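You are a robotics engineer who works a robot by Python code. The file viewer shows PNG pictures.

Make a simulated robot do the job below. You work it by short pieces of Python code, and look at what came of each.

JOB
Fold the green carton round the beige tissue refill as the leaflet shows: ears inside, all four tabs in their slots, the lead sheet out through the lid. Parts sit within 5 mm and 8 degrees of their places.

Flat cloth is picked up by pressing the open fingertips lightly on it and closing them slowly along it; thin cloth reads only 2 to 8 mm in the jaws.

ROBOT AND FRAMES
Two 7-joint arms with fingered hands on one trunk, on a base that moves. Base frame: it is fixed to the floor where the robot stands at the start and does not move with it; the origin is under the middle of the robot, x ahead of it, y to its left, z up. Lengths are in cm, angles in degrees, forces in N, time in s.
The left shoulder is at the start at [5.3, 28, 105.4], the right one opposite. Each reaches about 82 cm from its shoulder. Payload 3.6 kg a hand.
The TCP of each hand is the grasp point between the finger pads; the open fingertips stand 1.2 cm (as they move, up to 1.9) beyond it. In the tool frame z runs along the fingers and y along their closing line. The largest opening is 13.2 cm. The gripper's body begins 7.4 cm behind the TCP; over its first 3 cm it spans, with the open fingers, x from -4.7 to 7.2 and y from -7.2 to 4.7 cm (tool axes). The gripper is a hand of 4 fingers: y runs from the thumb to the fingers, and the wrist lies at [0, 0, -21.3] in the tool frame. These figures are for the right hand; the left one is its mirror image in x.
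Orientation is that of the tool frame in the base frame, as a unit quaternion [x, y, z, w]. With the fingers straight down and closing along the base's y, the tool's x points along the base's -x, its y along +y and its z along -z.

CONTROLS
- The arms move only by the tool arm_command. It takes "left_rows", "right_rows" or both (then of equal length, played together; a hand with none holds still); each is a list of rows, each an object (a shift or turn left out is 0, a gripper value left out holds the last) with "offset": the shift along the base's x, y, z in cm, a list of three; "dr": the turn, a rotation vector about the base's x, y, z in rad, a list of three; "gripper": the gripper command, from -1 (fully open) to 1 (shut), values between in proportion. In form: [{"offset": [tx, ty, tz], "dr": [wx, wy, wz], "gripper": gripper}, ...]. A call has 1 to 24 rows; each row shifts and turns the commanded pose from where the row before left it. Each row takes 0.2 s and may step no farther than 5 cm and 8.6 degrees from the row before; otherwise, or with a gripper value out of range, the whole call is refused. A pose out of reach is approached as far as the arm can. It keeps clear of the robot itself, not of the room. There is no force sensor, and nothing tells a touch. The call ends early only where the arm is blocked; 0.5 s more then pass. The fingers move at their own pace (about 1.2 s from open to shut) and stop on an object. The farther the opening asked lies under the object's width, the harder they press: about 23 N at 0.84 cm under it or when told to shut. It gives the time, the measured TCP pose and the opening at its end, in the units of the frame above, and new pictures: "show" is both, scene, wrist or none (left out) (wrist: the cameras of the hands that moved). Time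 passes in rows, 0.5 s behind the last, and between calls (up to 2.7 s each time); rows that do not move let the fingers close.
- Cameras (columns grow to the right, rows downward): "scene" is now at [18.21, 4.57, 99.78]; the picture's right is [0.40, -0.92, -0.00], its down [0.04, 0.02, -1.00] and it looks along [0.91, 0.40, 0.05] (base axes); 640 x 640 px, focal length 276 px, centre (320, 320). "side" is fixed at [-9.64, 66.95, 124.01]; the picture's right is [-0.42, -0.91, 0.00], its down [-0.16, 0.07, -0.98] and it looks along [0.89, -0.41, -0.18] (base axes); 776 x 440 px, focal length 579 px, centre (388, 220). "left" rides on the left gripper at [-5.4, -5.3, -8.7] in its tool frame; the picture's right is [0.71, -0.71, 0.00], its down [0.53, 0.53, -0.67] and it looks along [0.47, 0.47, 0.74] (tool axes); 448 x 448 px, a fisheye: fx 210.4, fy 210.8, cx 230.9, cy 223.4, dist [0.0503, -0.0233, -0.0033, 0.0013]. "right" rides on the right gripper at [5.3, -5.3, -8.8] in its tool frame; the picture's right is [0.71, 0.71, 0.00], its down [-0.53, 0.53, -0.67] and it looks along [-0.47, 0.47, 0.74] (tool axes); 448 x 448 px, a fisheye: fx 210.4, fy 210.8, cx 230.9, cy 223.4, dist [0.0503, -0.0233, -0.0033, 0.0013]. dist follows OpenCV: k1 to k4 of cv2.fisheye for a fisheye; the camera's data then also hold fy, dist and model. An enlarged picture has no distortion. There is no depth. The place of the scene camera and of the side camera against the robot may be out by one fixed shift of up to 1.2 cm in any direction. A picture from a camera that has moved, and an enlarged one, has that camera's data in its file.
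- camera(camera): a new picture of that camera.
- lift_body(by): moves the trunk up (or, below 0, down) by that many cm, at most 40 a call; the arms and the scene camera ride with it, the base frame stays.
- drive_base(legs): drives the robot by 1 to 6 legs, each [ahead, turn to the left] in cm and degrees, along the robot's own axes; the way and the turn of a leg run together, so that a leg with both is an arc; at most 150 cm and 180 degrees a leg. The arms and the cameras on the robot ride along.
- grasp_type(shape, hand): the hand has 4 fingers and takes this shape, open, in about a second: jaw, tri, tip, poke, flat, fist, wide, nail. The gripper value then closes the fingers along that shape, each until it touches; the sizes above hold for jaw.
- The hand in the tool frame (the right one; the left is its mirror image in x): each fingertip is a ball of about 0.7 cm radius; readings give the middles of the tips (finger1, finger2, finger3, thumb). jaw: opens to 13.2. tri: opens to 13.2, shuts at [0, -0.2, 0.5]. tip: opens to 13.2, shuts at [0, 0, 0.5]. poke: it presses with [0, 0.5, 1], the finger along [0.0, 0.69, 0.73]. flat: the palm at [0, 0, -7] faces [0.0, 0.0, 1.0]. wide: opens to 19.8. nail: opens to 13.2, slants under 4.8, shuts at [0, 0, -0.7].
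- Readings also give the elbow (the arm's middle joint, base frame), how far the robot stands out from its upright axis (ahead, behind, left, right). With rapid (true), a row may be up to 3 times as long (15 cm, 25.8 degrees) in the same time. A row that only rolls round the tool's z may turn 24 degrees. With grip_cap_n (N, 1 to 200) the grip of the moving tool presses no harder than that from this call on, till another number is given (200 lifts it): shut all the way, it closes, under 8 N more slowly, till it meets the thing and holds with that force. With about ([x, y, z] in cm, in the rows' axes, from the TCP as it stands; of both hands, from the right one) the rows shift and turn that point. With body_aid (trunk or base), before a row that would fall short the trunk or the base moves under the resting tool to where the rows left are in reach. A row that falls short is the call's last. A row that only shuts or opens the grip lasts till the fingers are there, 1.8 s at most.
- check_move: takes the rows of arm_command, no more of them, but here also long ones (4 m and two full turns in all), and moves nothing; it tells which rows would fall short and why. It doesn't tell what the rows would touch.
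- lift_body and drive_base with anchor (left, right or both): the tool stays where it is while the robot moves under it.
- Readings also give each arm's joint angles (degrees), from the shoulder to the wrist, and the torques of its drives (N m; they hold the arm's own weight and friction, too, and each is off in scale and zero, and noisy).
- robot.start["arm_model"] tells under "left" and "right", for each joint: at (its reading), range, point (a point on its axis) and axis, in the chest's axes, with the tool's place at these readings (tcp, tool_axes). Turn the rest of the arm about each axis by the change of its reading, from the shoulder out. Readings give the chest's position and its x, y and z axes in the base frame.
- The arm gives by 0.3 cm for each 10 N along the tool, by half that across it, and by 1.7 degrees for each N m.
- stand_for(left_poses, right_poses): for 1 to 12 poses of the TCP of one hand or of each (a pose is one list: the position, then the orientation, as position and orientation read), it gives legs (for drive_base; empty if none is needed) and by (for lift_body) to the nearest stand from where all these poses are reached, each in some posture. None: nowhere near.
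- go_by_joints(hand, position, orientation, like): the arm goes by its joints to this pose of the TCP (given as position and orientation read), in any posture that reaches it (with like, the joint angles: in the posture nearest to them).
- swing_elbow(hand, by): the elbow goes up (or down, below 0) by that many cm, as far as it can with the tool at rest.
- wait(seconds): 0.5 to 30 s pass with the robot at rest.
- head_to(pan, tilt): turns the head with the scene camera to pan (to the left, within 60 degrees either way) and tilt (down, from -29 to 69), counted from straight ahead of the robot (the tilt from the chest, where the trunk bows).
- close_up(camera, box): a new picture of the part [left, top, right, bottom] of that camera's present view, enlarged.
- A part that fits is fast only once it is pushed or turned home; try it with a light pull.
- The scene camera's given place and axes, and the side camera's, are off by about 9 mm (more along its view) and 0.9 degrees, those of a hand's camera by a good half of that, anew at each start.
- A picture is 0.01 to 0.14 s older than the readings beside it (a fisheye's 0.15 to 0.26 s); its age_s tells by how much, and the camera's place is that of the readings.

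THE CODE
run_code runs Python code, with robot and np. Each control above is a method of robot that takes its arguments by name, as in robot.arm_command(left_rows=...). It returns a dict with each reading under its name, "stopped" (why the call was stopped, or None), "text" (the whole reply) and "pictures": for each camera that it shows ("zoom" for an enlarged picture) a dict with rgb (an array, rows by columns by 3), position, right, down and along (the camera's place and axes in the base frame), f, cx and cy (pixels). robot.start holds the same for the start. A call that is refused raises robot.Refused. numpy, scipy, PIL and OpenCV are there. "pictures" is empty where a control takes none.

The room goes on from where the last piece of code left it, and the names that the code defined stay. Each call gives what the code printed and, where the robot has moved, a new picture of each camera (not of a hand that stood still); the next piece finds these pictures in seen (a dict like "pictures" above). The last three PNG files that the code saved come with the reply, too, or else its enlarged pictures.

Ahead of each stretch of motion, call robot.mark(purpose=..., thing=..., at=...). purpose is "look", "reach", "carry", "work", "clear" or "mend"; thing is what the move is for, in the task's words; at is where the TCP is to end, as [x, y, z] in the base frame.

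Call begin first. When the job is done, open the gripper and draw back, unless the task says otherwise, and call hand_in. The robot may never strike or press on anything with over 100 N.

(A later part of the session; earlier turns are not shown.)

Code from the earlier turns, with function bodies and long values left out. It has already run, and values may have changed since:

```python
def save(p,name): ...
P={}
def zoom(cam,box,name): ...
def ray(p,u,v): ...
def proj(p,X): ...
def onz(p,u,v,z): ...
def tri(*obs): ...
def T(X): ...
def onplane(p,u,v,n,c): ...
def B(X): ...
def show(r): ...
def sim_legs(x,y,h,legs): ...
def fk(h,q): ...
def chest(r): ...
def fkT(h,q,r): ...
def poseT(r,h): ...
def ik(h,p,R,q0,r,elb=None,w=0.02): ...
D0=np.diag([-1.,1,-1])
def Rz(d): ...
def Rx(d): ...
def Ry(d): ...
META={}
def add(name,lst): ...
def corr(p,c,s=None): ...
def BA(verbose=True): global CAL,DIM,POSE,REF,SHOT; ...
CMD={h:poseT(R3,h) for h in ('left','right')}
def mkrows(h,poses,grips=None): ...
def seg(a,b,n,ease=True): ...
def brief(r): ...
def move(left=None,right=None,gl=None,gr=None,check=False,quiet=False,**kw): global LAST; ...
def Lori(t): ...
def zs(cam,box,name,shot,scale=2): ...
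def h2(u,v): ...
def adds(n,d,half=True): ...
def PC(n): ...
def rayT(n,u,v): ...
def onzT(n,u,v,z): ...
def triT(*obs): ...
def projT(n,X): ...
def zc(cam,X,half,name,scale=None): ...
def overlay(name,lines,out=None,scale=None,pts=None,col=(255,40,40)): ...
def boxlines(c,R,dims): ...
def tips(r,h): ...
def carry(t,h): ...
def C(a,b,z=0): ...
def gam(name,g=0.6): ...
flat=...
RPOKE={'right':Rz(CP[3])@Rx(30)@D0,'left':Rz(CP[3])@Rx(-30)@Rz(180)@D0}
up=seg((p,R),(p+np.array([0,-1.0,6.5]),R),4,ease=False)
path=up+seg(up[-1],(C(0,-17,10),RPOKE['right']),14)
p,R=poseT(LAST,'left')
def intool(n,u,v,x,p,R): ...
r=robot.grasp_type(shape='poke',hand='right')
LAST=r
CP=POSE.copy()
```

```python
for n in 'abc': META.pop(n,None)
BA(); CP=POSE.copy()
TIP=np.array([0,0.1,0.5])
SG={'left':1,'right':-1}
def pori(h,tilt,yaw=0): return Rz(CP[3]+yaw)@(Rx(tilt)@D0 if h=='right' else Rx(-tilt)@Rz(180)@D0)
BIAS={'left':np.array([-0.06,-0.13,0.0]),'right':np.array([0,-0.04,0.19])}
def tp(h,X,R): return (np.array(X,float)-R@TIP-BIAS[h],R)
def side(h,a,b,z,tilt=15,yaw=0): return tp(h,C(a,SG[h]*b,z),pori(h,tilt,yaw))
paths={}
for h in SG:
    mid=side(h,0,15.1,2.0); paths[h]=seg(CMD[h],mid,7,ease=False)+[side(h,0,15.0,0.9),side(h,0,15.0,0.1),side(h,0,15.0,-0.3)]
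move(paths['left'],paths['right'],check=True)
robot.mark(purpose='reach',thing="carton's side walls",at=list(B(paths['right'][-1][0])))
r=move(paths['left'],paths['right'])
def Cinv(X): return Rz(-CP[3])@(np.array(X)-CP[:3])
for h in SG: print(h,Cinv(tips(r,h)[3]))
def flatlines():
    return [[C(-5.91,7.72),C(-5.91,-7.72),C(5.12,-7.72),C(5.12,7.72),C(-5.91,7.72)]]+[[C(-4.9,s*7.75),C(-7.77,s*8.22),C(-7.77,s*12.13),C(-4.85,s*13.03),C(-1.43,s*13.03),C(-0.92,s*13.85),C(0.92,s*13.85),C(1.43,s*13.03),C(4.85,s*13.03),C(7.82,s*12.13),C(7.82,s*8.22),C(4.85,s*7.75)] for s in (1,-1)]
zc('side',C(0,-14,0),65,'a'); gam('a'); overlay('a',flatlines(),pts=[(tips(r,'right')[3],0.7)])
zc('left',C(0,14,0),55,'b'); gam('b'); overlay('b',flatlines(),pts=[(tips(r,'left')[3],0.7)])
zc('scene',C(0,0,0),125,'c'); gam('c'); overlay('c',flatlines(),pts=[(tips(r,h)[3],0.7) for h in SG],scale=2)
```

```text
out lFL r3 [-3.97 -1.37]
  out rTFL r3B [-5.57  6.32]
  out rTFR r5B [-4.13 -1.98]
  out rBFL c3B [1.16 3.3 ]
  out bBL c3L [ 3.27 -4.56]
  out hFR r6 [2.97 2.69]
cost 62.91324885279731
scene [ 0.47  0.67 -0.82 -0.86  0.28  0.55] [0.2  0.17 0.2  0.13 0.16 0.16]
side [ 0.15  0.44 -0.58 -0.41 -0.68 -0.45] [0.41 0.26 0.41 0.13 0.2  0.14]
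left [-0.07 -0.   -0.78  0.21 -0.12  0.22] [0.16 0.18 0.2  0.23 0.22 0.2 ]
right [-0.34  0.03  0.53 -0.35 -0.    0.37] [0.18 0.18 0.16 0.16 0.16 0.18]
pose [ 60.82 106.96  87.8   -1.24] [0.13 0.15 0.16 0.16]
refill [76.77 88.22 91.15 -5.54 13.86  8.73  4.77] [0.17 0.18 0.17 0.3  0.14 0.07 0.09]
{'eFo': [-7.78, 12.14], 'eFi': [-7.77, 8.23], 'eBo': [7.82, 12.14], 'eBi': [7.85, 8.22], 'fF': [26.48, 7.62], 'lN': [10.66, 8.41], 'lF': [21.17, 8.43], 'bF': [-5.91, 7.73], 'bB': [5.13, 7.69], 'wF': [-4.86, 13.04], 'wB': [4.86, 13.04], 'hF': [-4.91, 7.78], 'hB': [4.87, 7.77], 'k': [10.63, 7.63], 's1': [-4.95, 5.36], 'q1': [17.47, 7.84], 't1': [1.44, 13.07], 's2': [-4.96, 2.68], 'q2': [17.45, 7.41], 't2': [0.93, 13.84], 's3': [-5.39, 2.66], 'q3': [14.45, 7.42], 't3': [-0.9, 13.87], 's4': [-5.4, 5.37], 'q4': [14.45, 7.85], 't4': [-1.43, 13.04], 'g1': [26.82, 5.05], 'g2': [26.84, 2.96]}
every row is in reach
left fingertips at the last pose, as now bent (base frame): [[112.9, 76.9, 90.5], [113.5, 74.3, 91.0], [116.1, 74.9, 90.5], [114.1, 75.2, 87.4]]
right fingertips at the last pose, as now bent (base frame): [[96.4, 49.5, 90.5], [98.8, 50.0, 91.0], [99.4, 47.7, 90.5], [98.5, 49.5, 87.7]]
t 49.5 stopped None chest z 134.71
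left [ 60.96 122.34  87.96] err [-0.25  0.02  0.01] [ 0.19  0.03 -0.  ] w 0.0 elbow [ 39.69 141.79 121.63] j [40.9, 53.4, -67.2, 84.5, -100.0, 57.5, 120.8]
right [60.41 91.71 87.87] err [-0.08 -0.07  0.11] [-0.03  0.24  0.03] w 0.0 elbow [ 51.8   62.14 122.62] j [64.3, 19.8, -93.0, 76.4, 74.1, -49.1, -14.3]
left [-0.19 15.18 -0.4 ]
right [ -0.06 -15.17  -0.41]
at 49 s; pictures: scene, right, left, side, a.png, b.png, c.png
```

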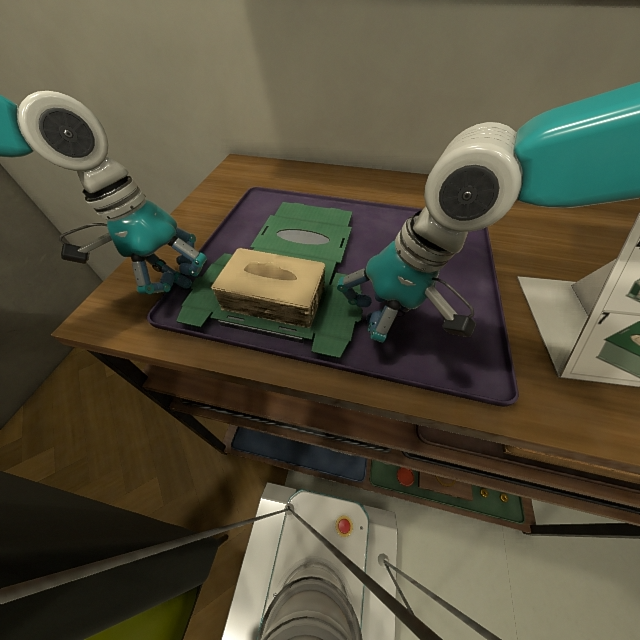

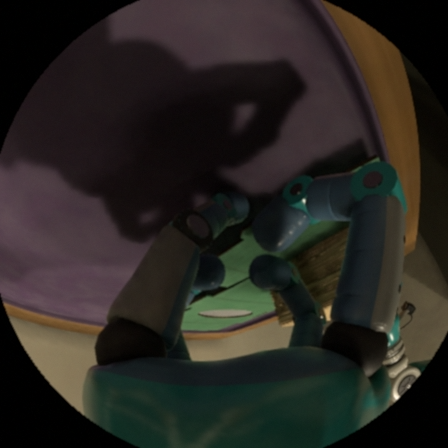

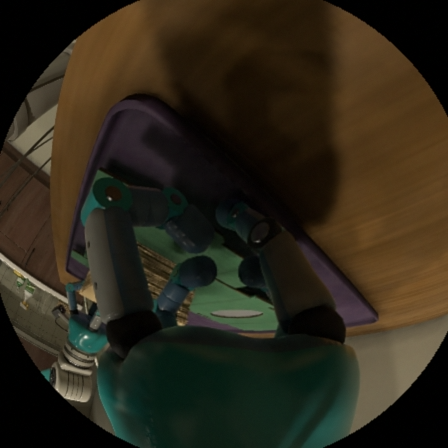

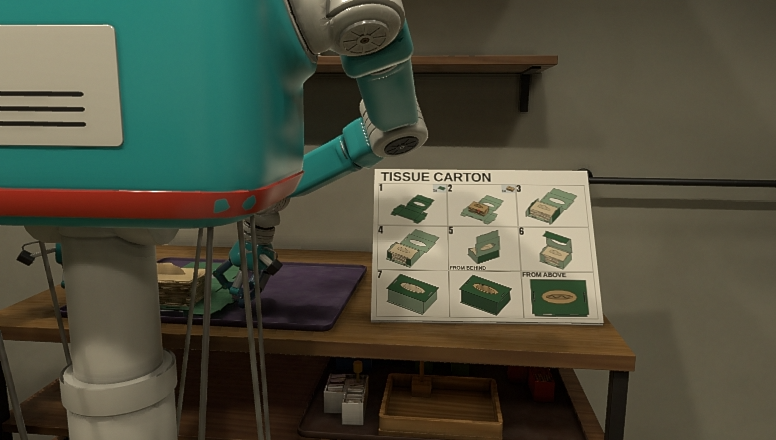

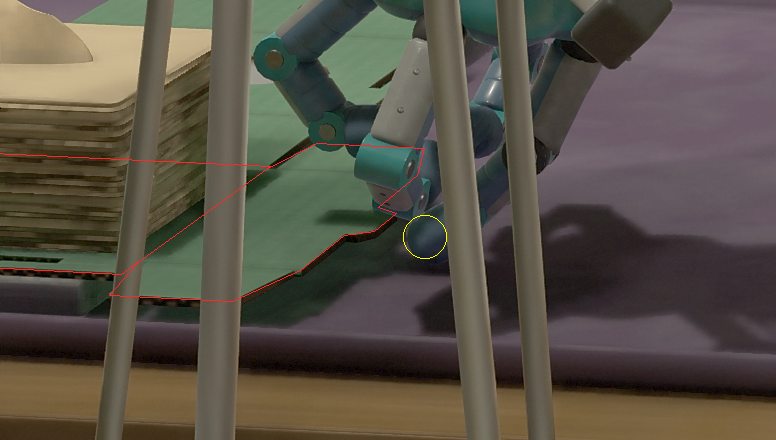

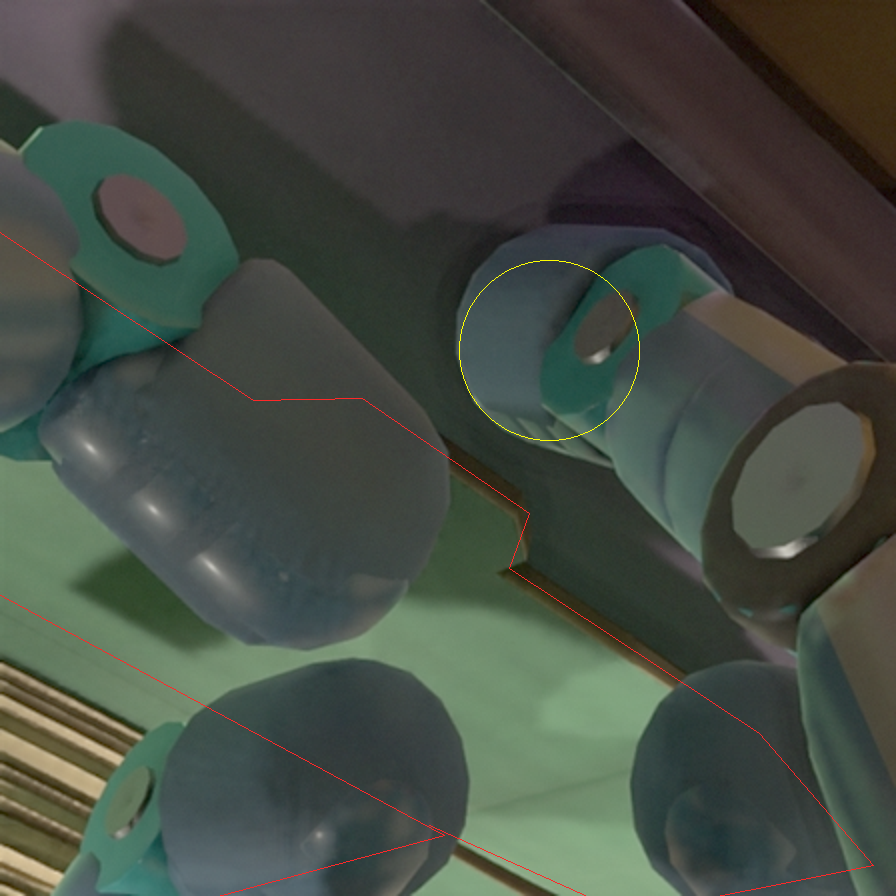

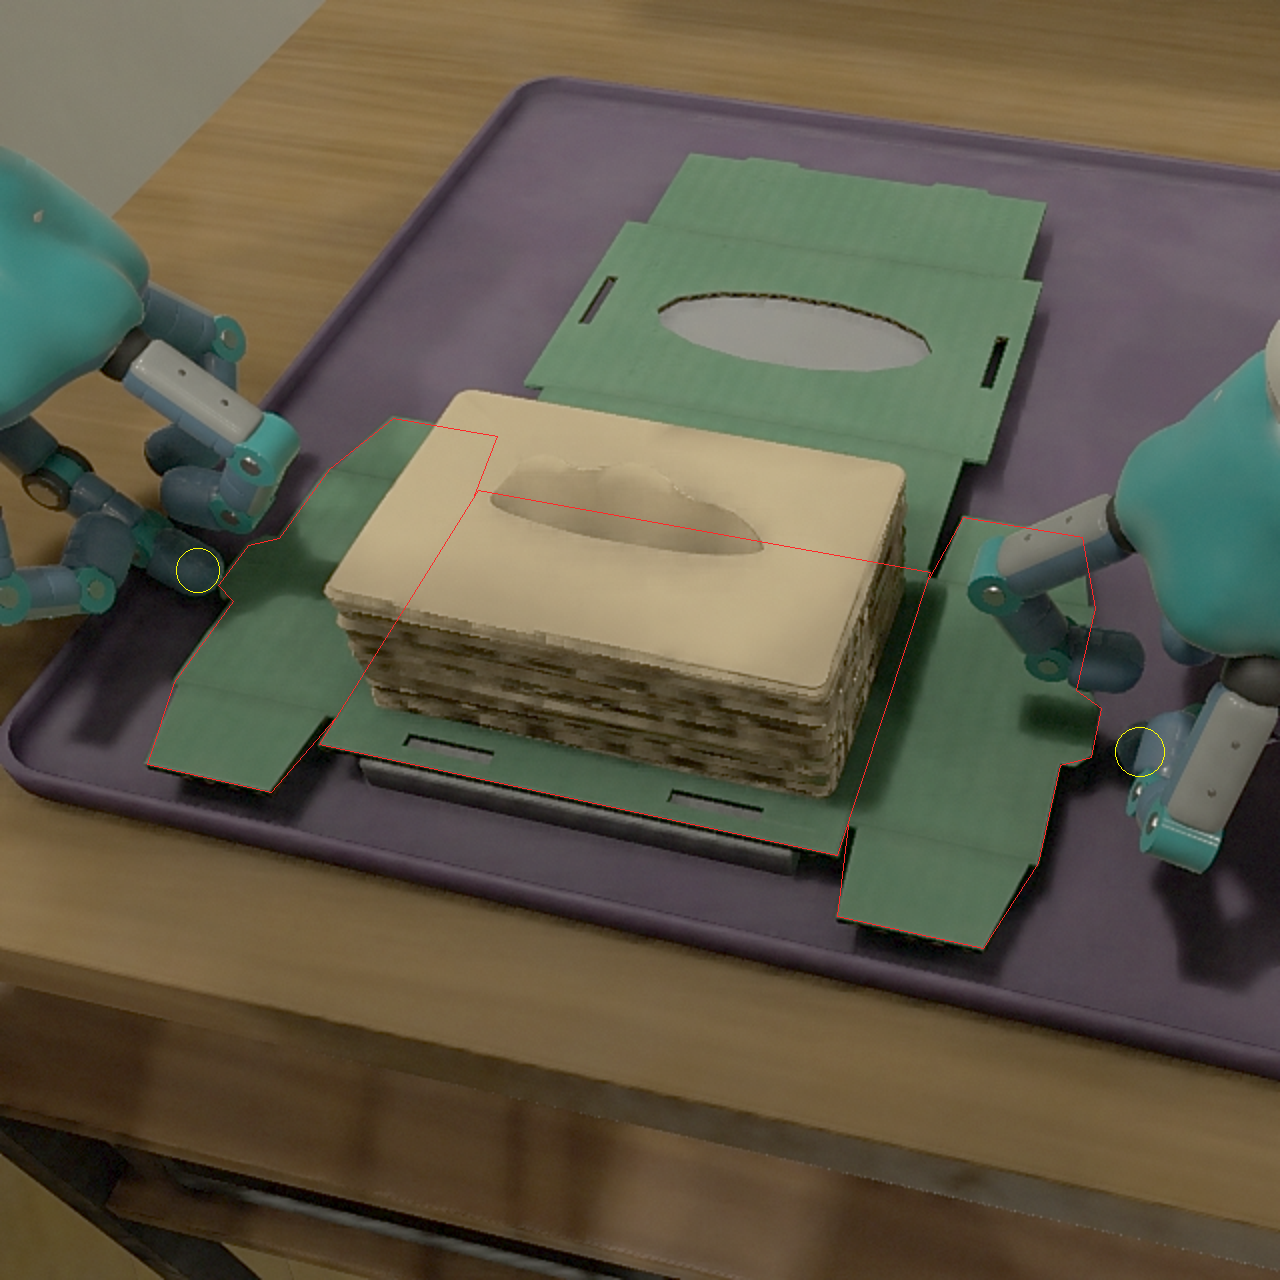

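```python
BIAS={'left':np.array([-0.2,0.0,-0.06]),'right':np.array([-0.05,-0.16,0.1])}
way=[(14.8,-0.62),(14.35,-0.66),(14.2,-0.35),(14.05,0.2),(13.75,0.9),(13.2,1.7)]
paths={h:[side(h,0,b,z) for b,z in way] for h in SG}
robot.mark(purpose='work',thing="carton's side walls",at=list(B(side('right',0,8,4.3)[0])))
r=move(paths['left'],paths['right'])
for h in SG: print(h,Cinv(tips(r,h)[3]))
def carton(ang):
    """outer-surface outline of the folded blank; ang: wL,wR,eFL,eBL,eFR,eBR,k1,k2,k3 (deg)"""
    g=lambda k: ang.get(k,0); L=[]; zh=-ang.get('zh',0.3); zs_=ang.get('surf',0.0)
    def cc(P_): return [C(*x) for x in P_]
    def rot(X,o,R): return (np.array(X,float)-o)@R.T+o
    L.append(cc([(-5.91,7.72,zs_),(-5.91,-7.72,zs_),(5.12,-7.72,zs_),(5.12,7.72,zs_),(-5.91,7.72,zs_)]))
    for s,n in ((1,'L'),(-1,'R')):
        L.append(cc([(-4.95,s*5.36,0),(-4.95,s*2.67,0),(-5.4,s*2.67,0),(-5.4,s*5.36,0),(-4.95,s*5.36,0)]))
        W=lambda X: rot(X,np.array([0,s*7.72,zh]),Rx(s*g('w'+n)))
        L.append(cc(W([(a,s*b,zs_) for a,b in [(-4.88,7.72),(-4.86,13.04),(-1.43,13.04),(-0.92,13.85),(0.92,13.85),(1.43,13.04),(4.86,13.04),(4.88,7.72)]])))
        for sa,e in ((-1,'eF'),(1,'eB')):
            E=rot([(sa*a,s*b,zs_) for a,b in [(4.88,7.97),(7.8,8.22),(7.8,12.14),(4.88,12.85)]],np.array([sa*4.88,0,zh]),Ry(-sa*g(e+n)))
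            L.append(cc(W(E)))
    K1=lambda X: rot(X,np.array([5.12,0,zh]),Ry(-g('k1'))); K2=lambda X: K1(rot(X,np.array([10.64,0,zh]),Ry(-g('k2')))); K3=lambda X: K2(rot(X,np.array([21.17,0,zh]),Ry(-g('k3'))))
    z3=lambda l:[(a,b,zs_) for a,b in l]
    L.append(cc(K1(z3([(5.12,7.66),(10.64,7.66),(10.64,-7.66),(5.12,-7.66)]))))
    L.append(cc(K2(z3([(10.64,8.42),(21.17,8.42),(21.17,-8.42),(10.64,-8.42),(10.64,8.42)]))))
    for s in (1,-1): L.append(cc(K2(z3([(14.45,s*7.41),(17.46,s*7.41),(17.46,s*7.84),(14.45,s*7.84),(14.45,s*7.41)]))))
    L.append(cc(K3(z3([(21.17,7.62),(26.48,7.62),(26.48,5.3),(26.83,5.05),(26.83,2.96),(26.48,2.7),(26.48,-2.7),(26.83,-2.96),(26.83,-5.05),(26.48,-5.3),(26.48,-7.62),(21.17,-7.62)]))))
    return L
def look(ang,cams=(('side',(0,-6,2),65),('scene',(0,0,2),110)),balls=True):
    for n,(cam,X,half) in zip('abc',cams):
        zc(cam,C(*X),half,n); gam(n); overlay(n,carton(ang) if ang is not None else [],pts=[(tips(LAST,h)[3],0.7) for h in SG] if balls else None,scale=2 if cam!='side' else 1)
look(dict(wL=27,wR=27))
```

```text
t 51.2 stopped None chest z 134.88
left [ 61.11 120.35  89.96] err [-0.2  -0.04 -0.05] [ 0.19  0.03 -0.  ] w 0.0 elbow [ 40.27 141.67 122.21] j [42.6, 53.6, -67.0, 88.4, -101.2, 59.6, 125.4]
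right [60.75 93.54 90.08] err [ 0.17 -0.16  0.23] [-0.    0.13  0.02] w 0.0 elbow [ 52.41  63.35 123.53] j [66.8, 18.2, -92.3, 76.5, 75.5, -50.8, -12.7]
left [ 0.09 13.35  1.5 ]
right [  0.15 -13.27   1.75]
at 51 s; pictures: scene, right, left, side, a.png, b.png
```

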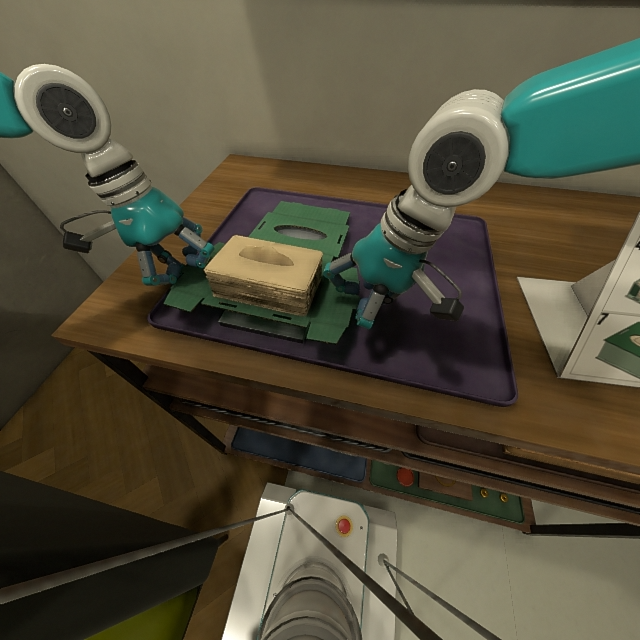

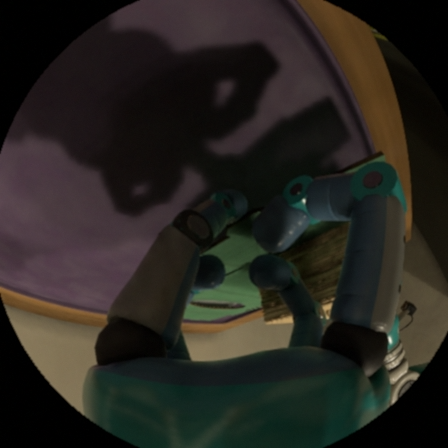

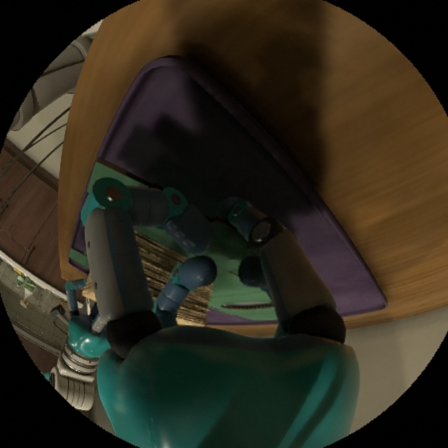

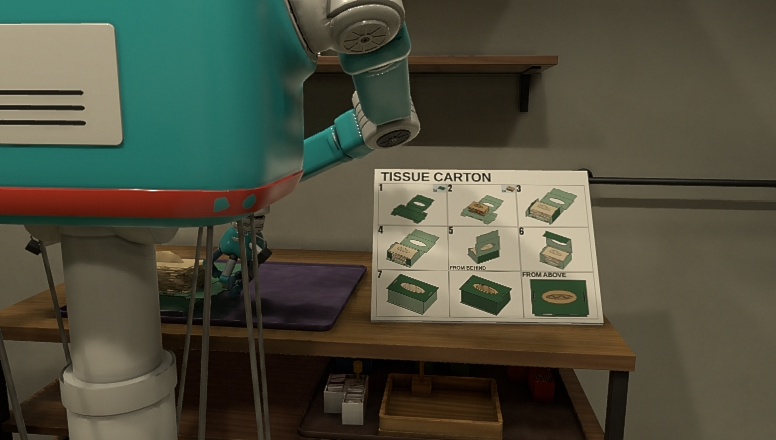

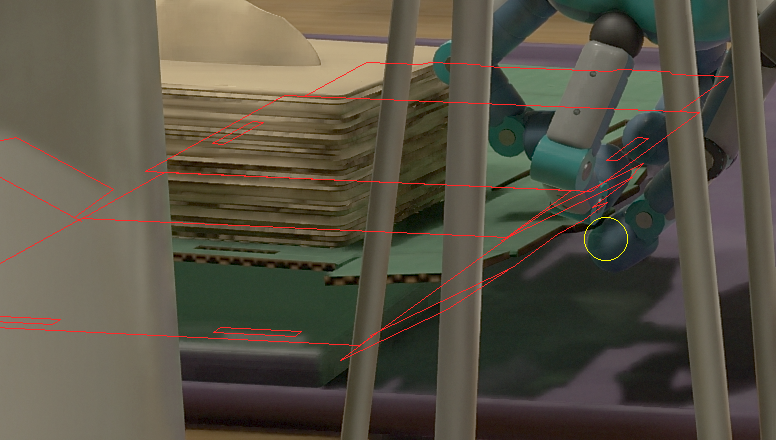

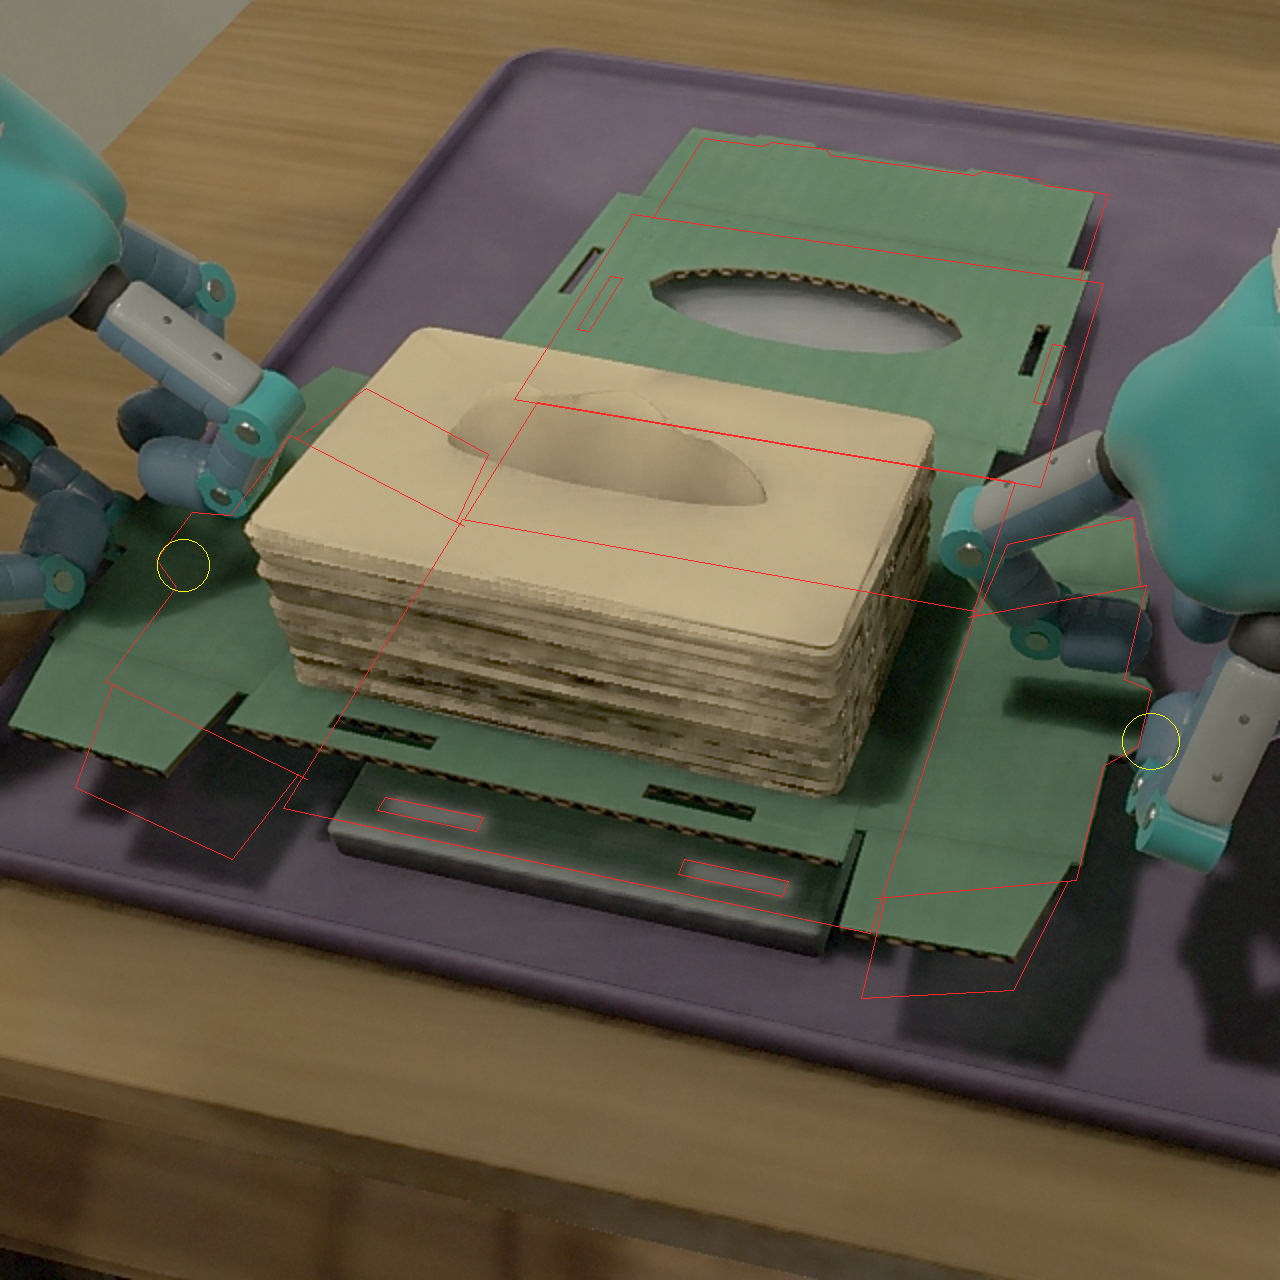

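```python
robot.mark(purpose='mend',thing='green carton',at=list(B(side('right',0,13.2,-0.55)[0])))
zs_=[1.3,0.7,0.1,-0.35,-0.58]
pl=[side('left',0,13.2,z) for z in zs_]; pr=[side('right',0,13.2,z) for z in zs_]
pr+=[side('right',0,13.8,-0.62),side('right',0,14.7,-0.6),side('right',0,15.3,0.3),side('right',-0.3,15.0,2.6,17),side('right',-0.8,13.4,5.3,20),side('right',-1.4,10.5,7.2,23),side('right',-2.0,7.2,7.6,26),side('right',-2.5,4.0,7.3,29),side('right',-2.6,1.8,6.9,30),side('right',-2.6,0.9,6.6,30)]
move(pl,pr,check=True)
r=move(pl,pr)
for h in SG: print(h,Cinv(tips(r,h)[3]))
look({})
```

```text
every row is in reach
left fingertips at the last pose, as now bent (base frame): [[112.0, 75.2, 90.3], [112.7, 72.6, 90.8], [115.2, 73.2, 90.3], [113.2, 73.5, 87.1]]
right fingertips at the last pose, as now bent (base frame): [[101.1, 62.3, 97.2], [103.6, 62.8, 98.2], [104.3, 60.4, 97.2], [103.6, 62.8, 94.4]]
t 54.6 stopped None chest z 134.85
left [ 61.26 120.29  87.6 ] err [-0.05 -0.1  -0.13] [ 0.19  0.03 -0.  ] w 0.0 elbow [ 40.08 140.71 121.08] j [41.4, 51.0, -67.7, 84.4, -101.9, 57.7, 123.4]
right [ 58.19 105.82  94.94] err [-0.06 -0.12  0.26] [0.08 0.06 0.13] w 0.0 elbow [ 51.81  68.4  123.01] j [67.4, 8.6, -86.6, 73.4, 74.1, -43.1, -9.0]
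left [ 0.29 13.23 -0.67]
right [-2.7  -0.92  6.72]
at 55 s; pictures: scene, right, left, side, a.png, b.png
```

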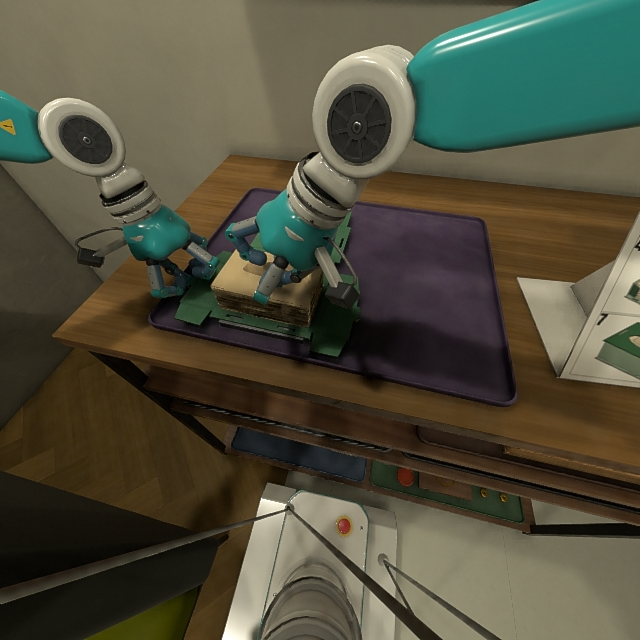

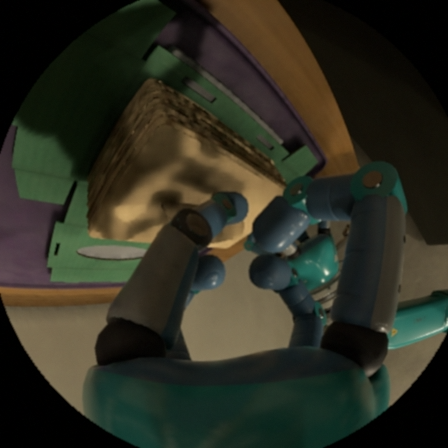

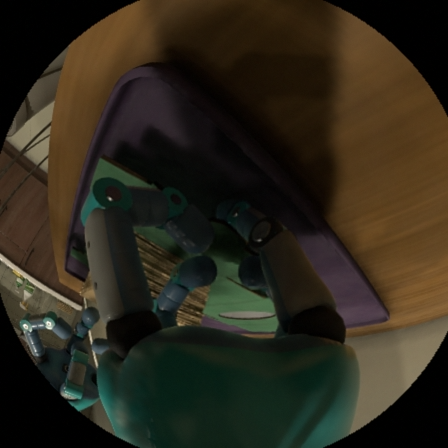

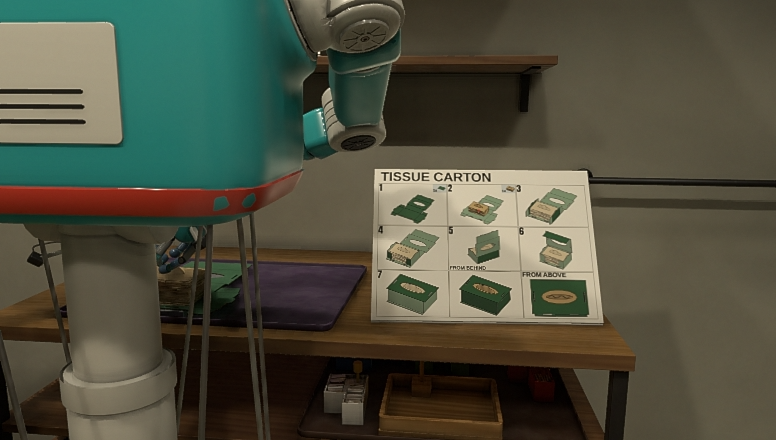

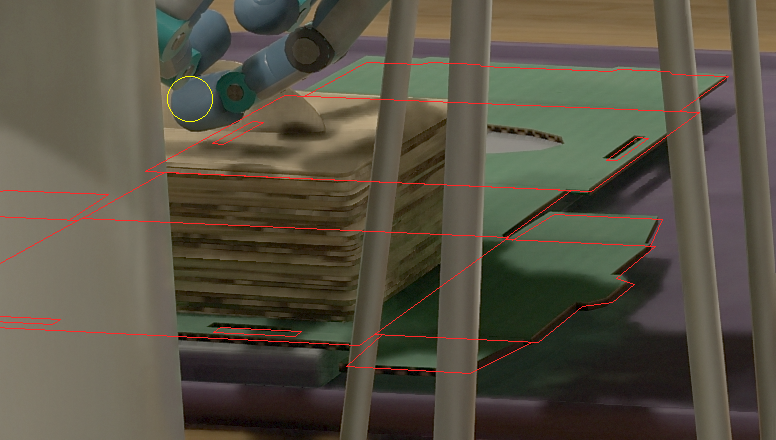

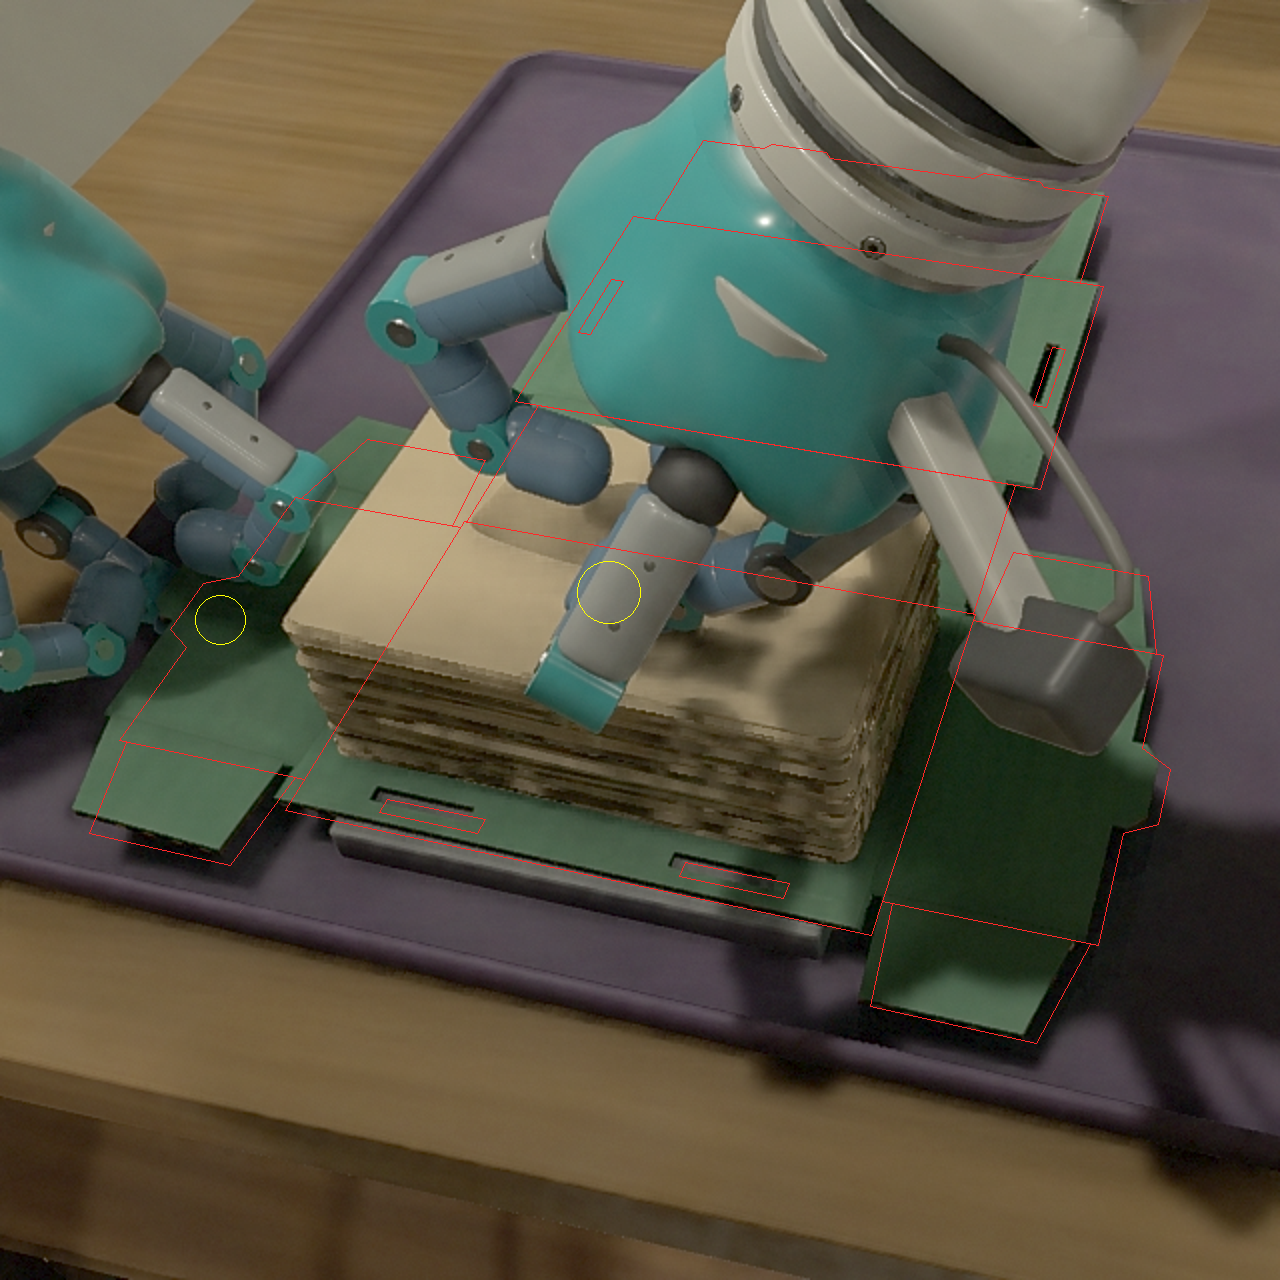

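```python
CP[0]+=0.08; CP[1]+=0.17
BIAS={'left':np.array([0.0,-0.02,-0.1]),'right':np.array([-0.08,-0.1,0.2])}
robot.mark(purpose='work',thing="carton's left side wall",at=list(B(side('left',0,7.9,4.3,35)[0])))
r=move(None,[side('right',-2.6,0.9,z,30) for z in (6.0,5.4,5.0)])
print(Cinv(tips(r,'right')[3]),r['right_fingertips'][3])
def wallpt(h,th,rr,tilt,a=0,n=0.7):
    t=np.radians(th); return side(h,a,7.72+rr*np.cos(t)+n*np.sin(t),-0.3+rr*np.sin(t)-n*np.cos(t),tilt)
pl=[wallpt('left',th,rr,tl) for th,rr,tl in [(10,5.3,15),(19,5.2,16),(29,5.1,18),(39,5.0,20),(48,4.9,22),(55,4.8,24)]]
r=move(pl,None)
for h in SG: print(h,Cinv(tips(r,h)[3]),r[h+'_fingertips'][3])
look(dict(wL=55,surf=-0.3),cams=(('side',(0,-6,2),65),('scene',(0,3,2),90)))
```

```text
t 55.6 stopped None chest z 134.86
left [ 61.26 120.26  87.61] err [-0.05 -0.13 -0.12] [ 0.19  0.03 -0.  ] w 0.0 elbow [ 39.8  140.96 121.04] j [41.4, 51.0, -67.7, 84.4, -101.9, 57.7, 123.4]
right [ 58.34 105.86  93.4 ] err [-0.02 -0.19  0.42] [ 0.1  -0.04  0.11] w 0.0 elbow [ 51.14  69.08 121.91] j [65.9, 7.3, -87.0, 70.2, 74.3, -41.9, -11.4]
[-2.5  -0.72  5.68] [-0.04, 0.56, 0.24]
t 57.2 stopped None chest z 135.03
left [ 61.01 118.56  91.56] err [-0.14  0.06  0.02] [ 0.18  0.4  -0.01] w 0.0 elbow [ 38.94 141.97 121.73] j [40.1, 54.3, -62.8, 88.5, -92.6, 57.5, 118.8]
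right [ 58.45 106.12  93.71] err [0.1  0.07 0.73] [ 0.45 -0.07  0.1 ] w 0.0 elbow [ 51.43  69.07 122.3 ] j [66.0, 7.4, -86.8, 70.5, 74.2, -41.8, -11.2]
left [-0.15 11.18  3.24] [0.0, 0.01, 0.57]
right [-2.37 -0.59  5.56] [-0.06, 0.23, 0.54]
at 57 s; pictures: scene, right, left, side, a.png, b.png
```

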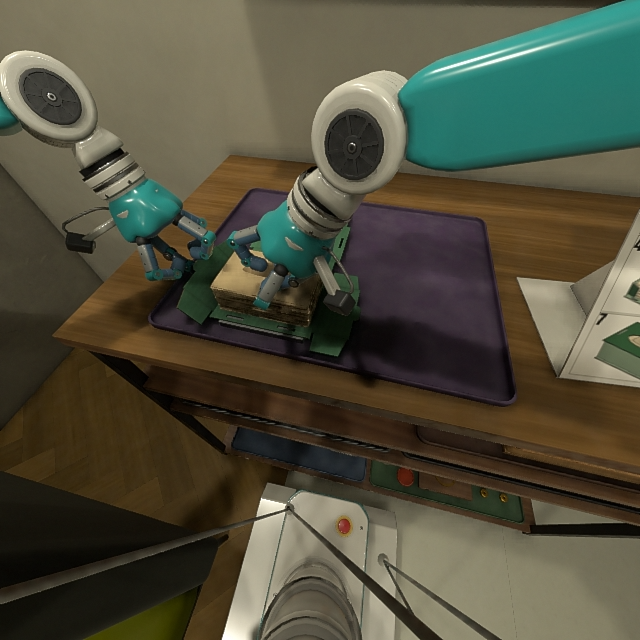

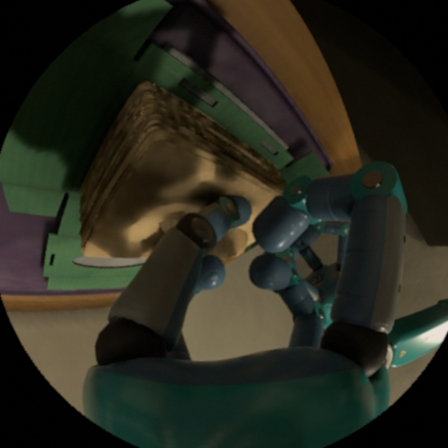

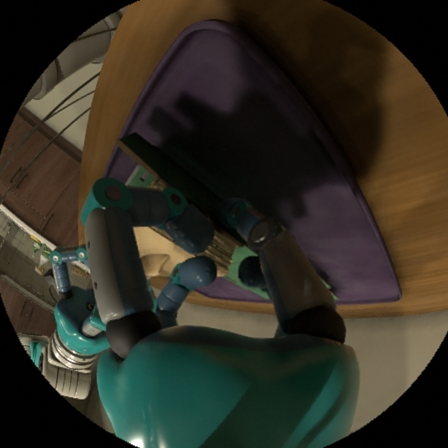

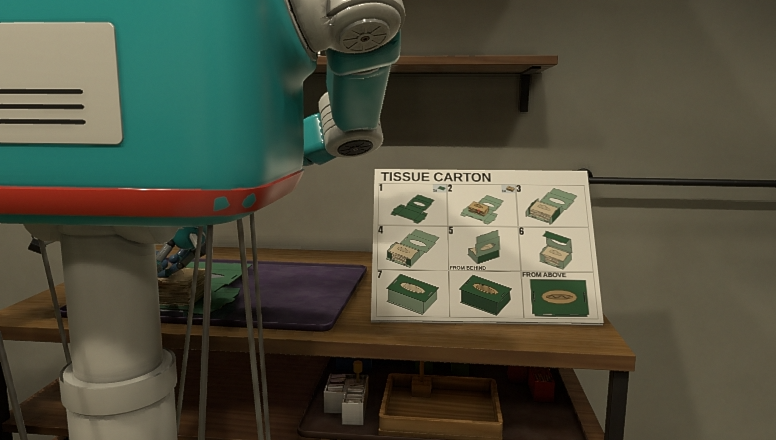

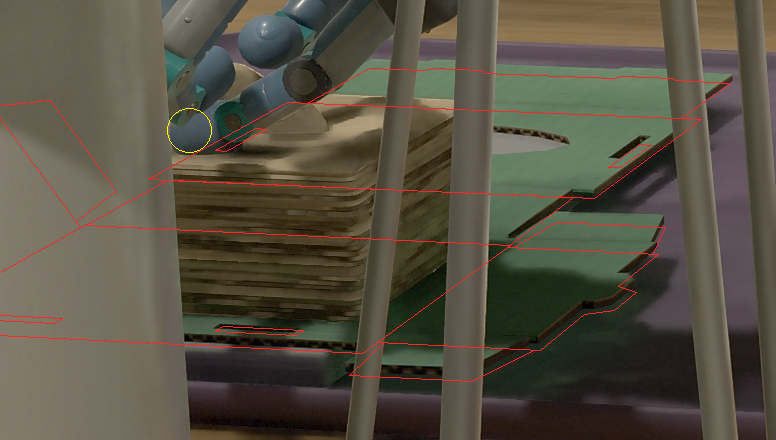

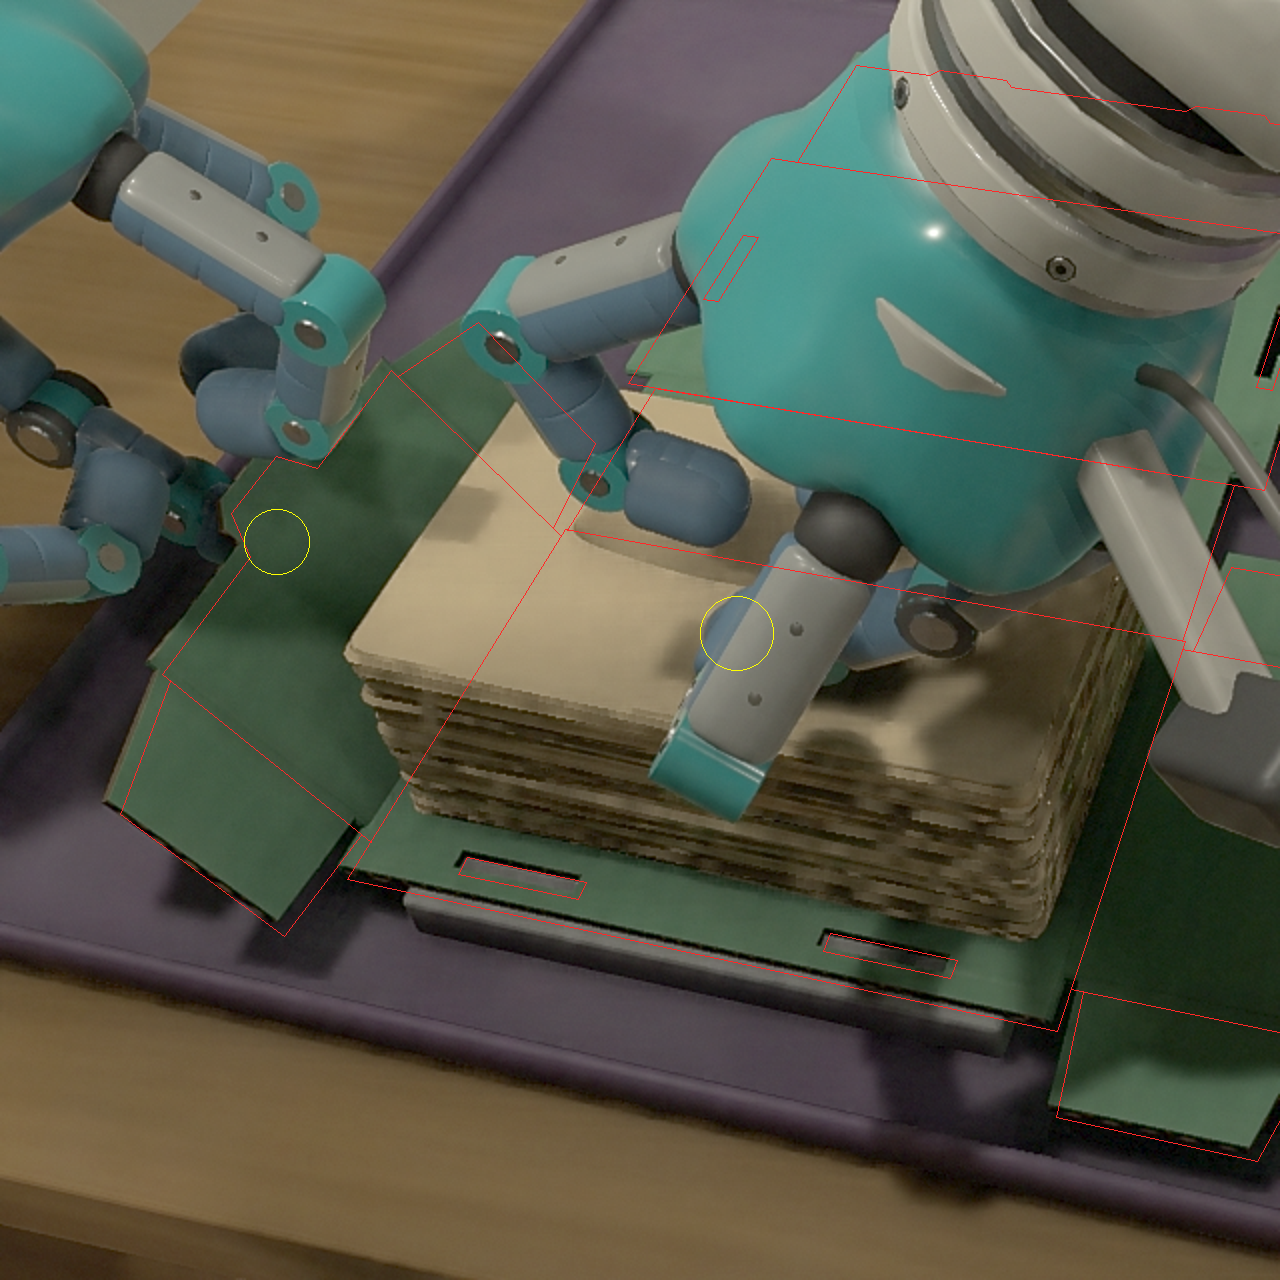

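```python
pl=[side('left',0,b,z,tl) for b,z,tl in [(10.5,3.6,26),(9.8,3.85,28),(9.1,4.0,30),(8.55,4.05,31),(8.15,4.05,32)]]
pr=[side('right',-2.6,0.9,5.2,30)]
r=move(pl,pr)
for h in SG: print(h,Cinv(tips(r,h)[3]),r[h+'_fingertips'][3])
look(dict(wL=97,surf=0,zh=0),cams=(('right',(-4,7,2),70),('scene',(0,6,2),60),('left',(-3,7,2),110)))
```

```text
t 58.8 stopped None chest z 135.03
left [ 60.85 115.61  92.33] err [-0.24 -0.04  0.01] [ 0.17  0.01 -0.02] w 0.0 elbow [ 38.62 142.03 120.9 ] j [37.9, 52.6, -59.8, 87.8, -86.6, 55.3, 113.8]
right [ 58.54 106.27  93.88] err [0.19 0.21 0.7 ] [ 0.6  -0.06  0.19] w 0.0 elbow [ 51.24  69.15 122.59] j [66.1, 7.3, -86.6, 70.6, 74.3, -41.9, -11.3]
left [-0.24  8.04  4.26] [0.0, 0.23, 0.46]
right [-2.32 -0.64  5.7 ] [-0.02, 0.04, 0.47]
at 59 s; pictures: scene, left, side, a.png, b.png, c.png
```

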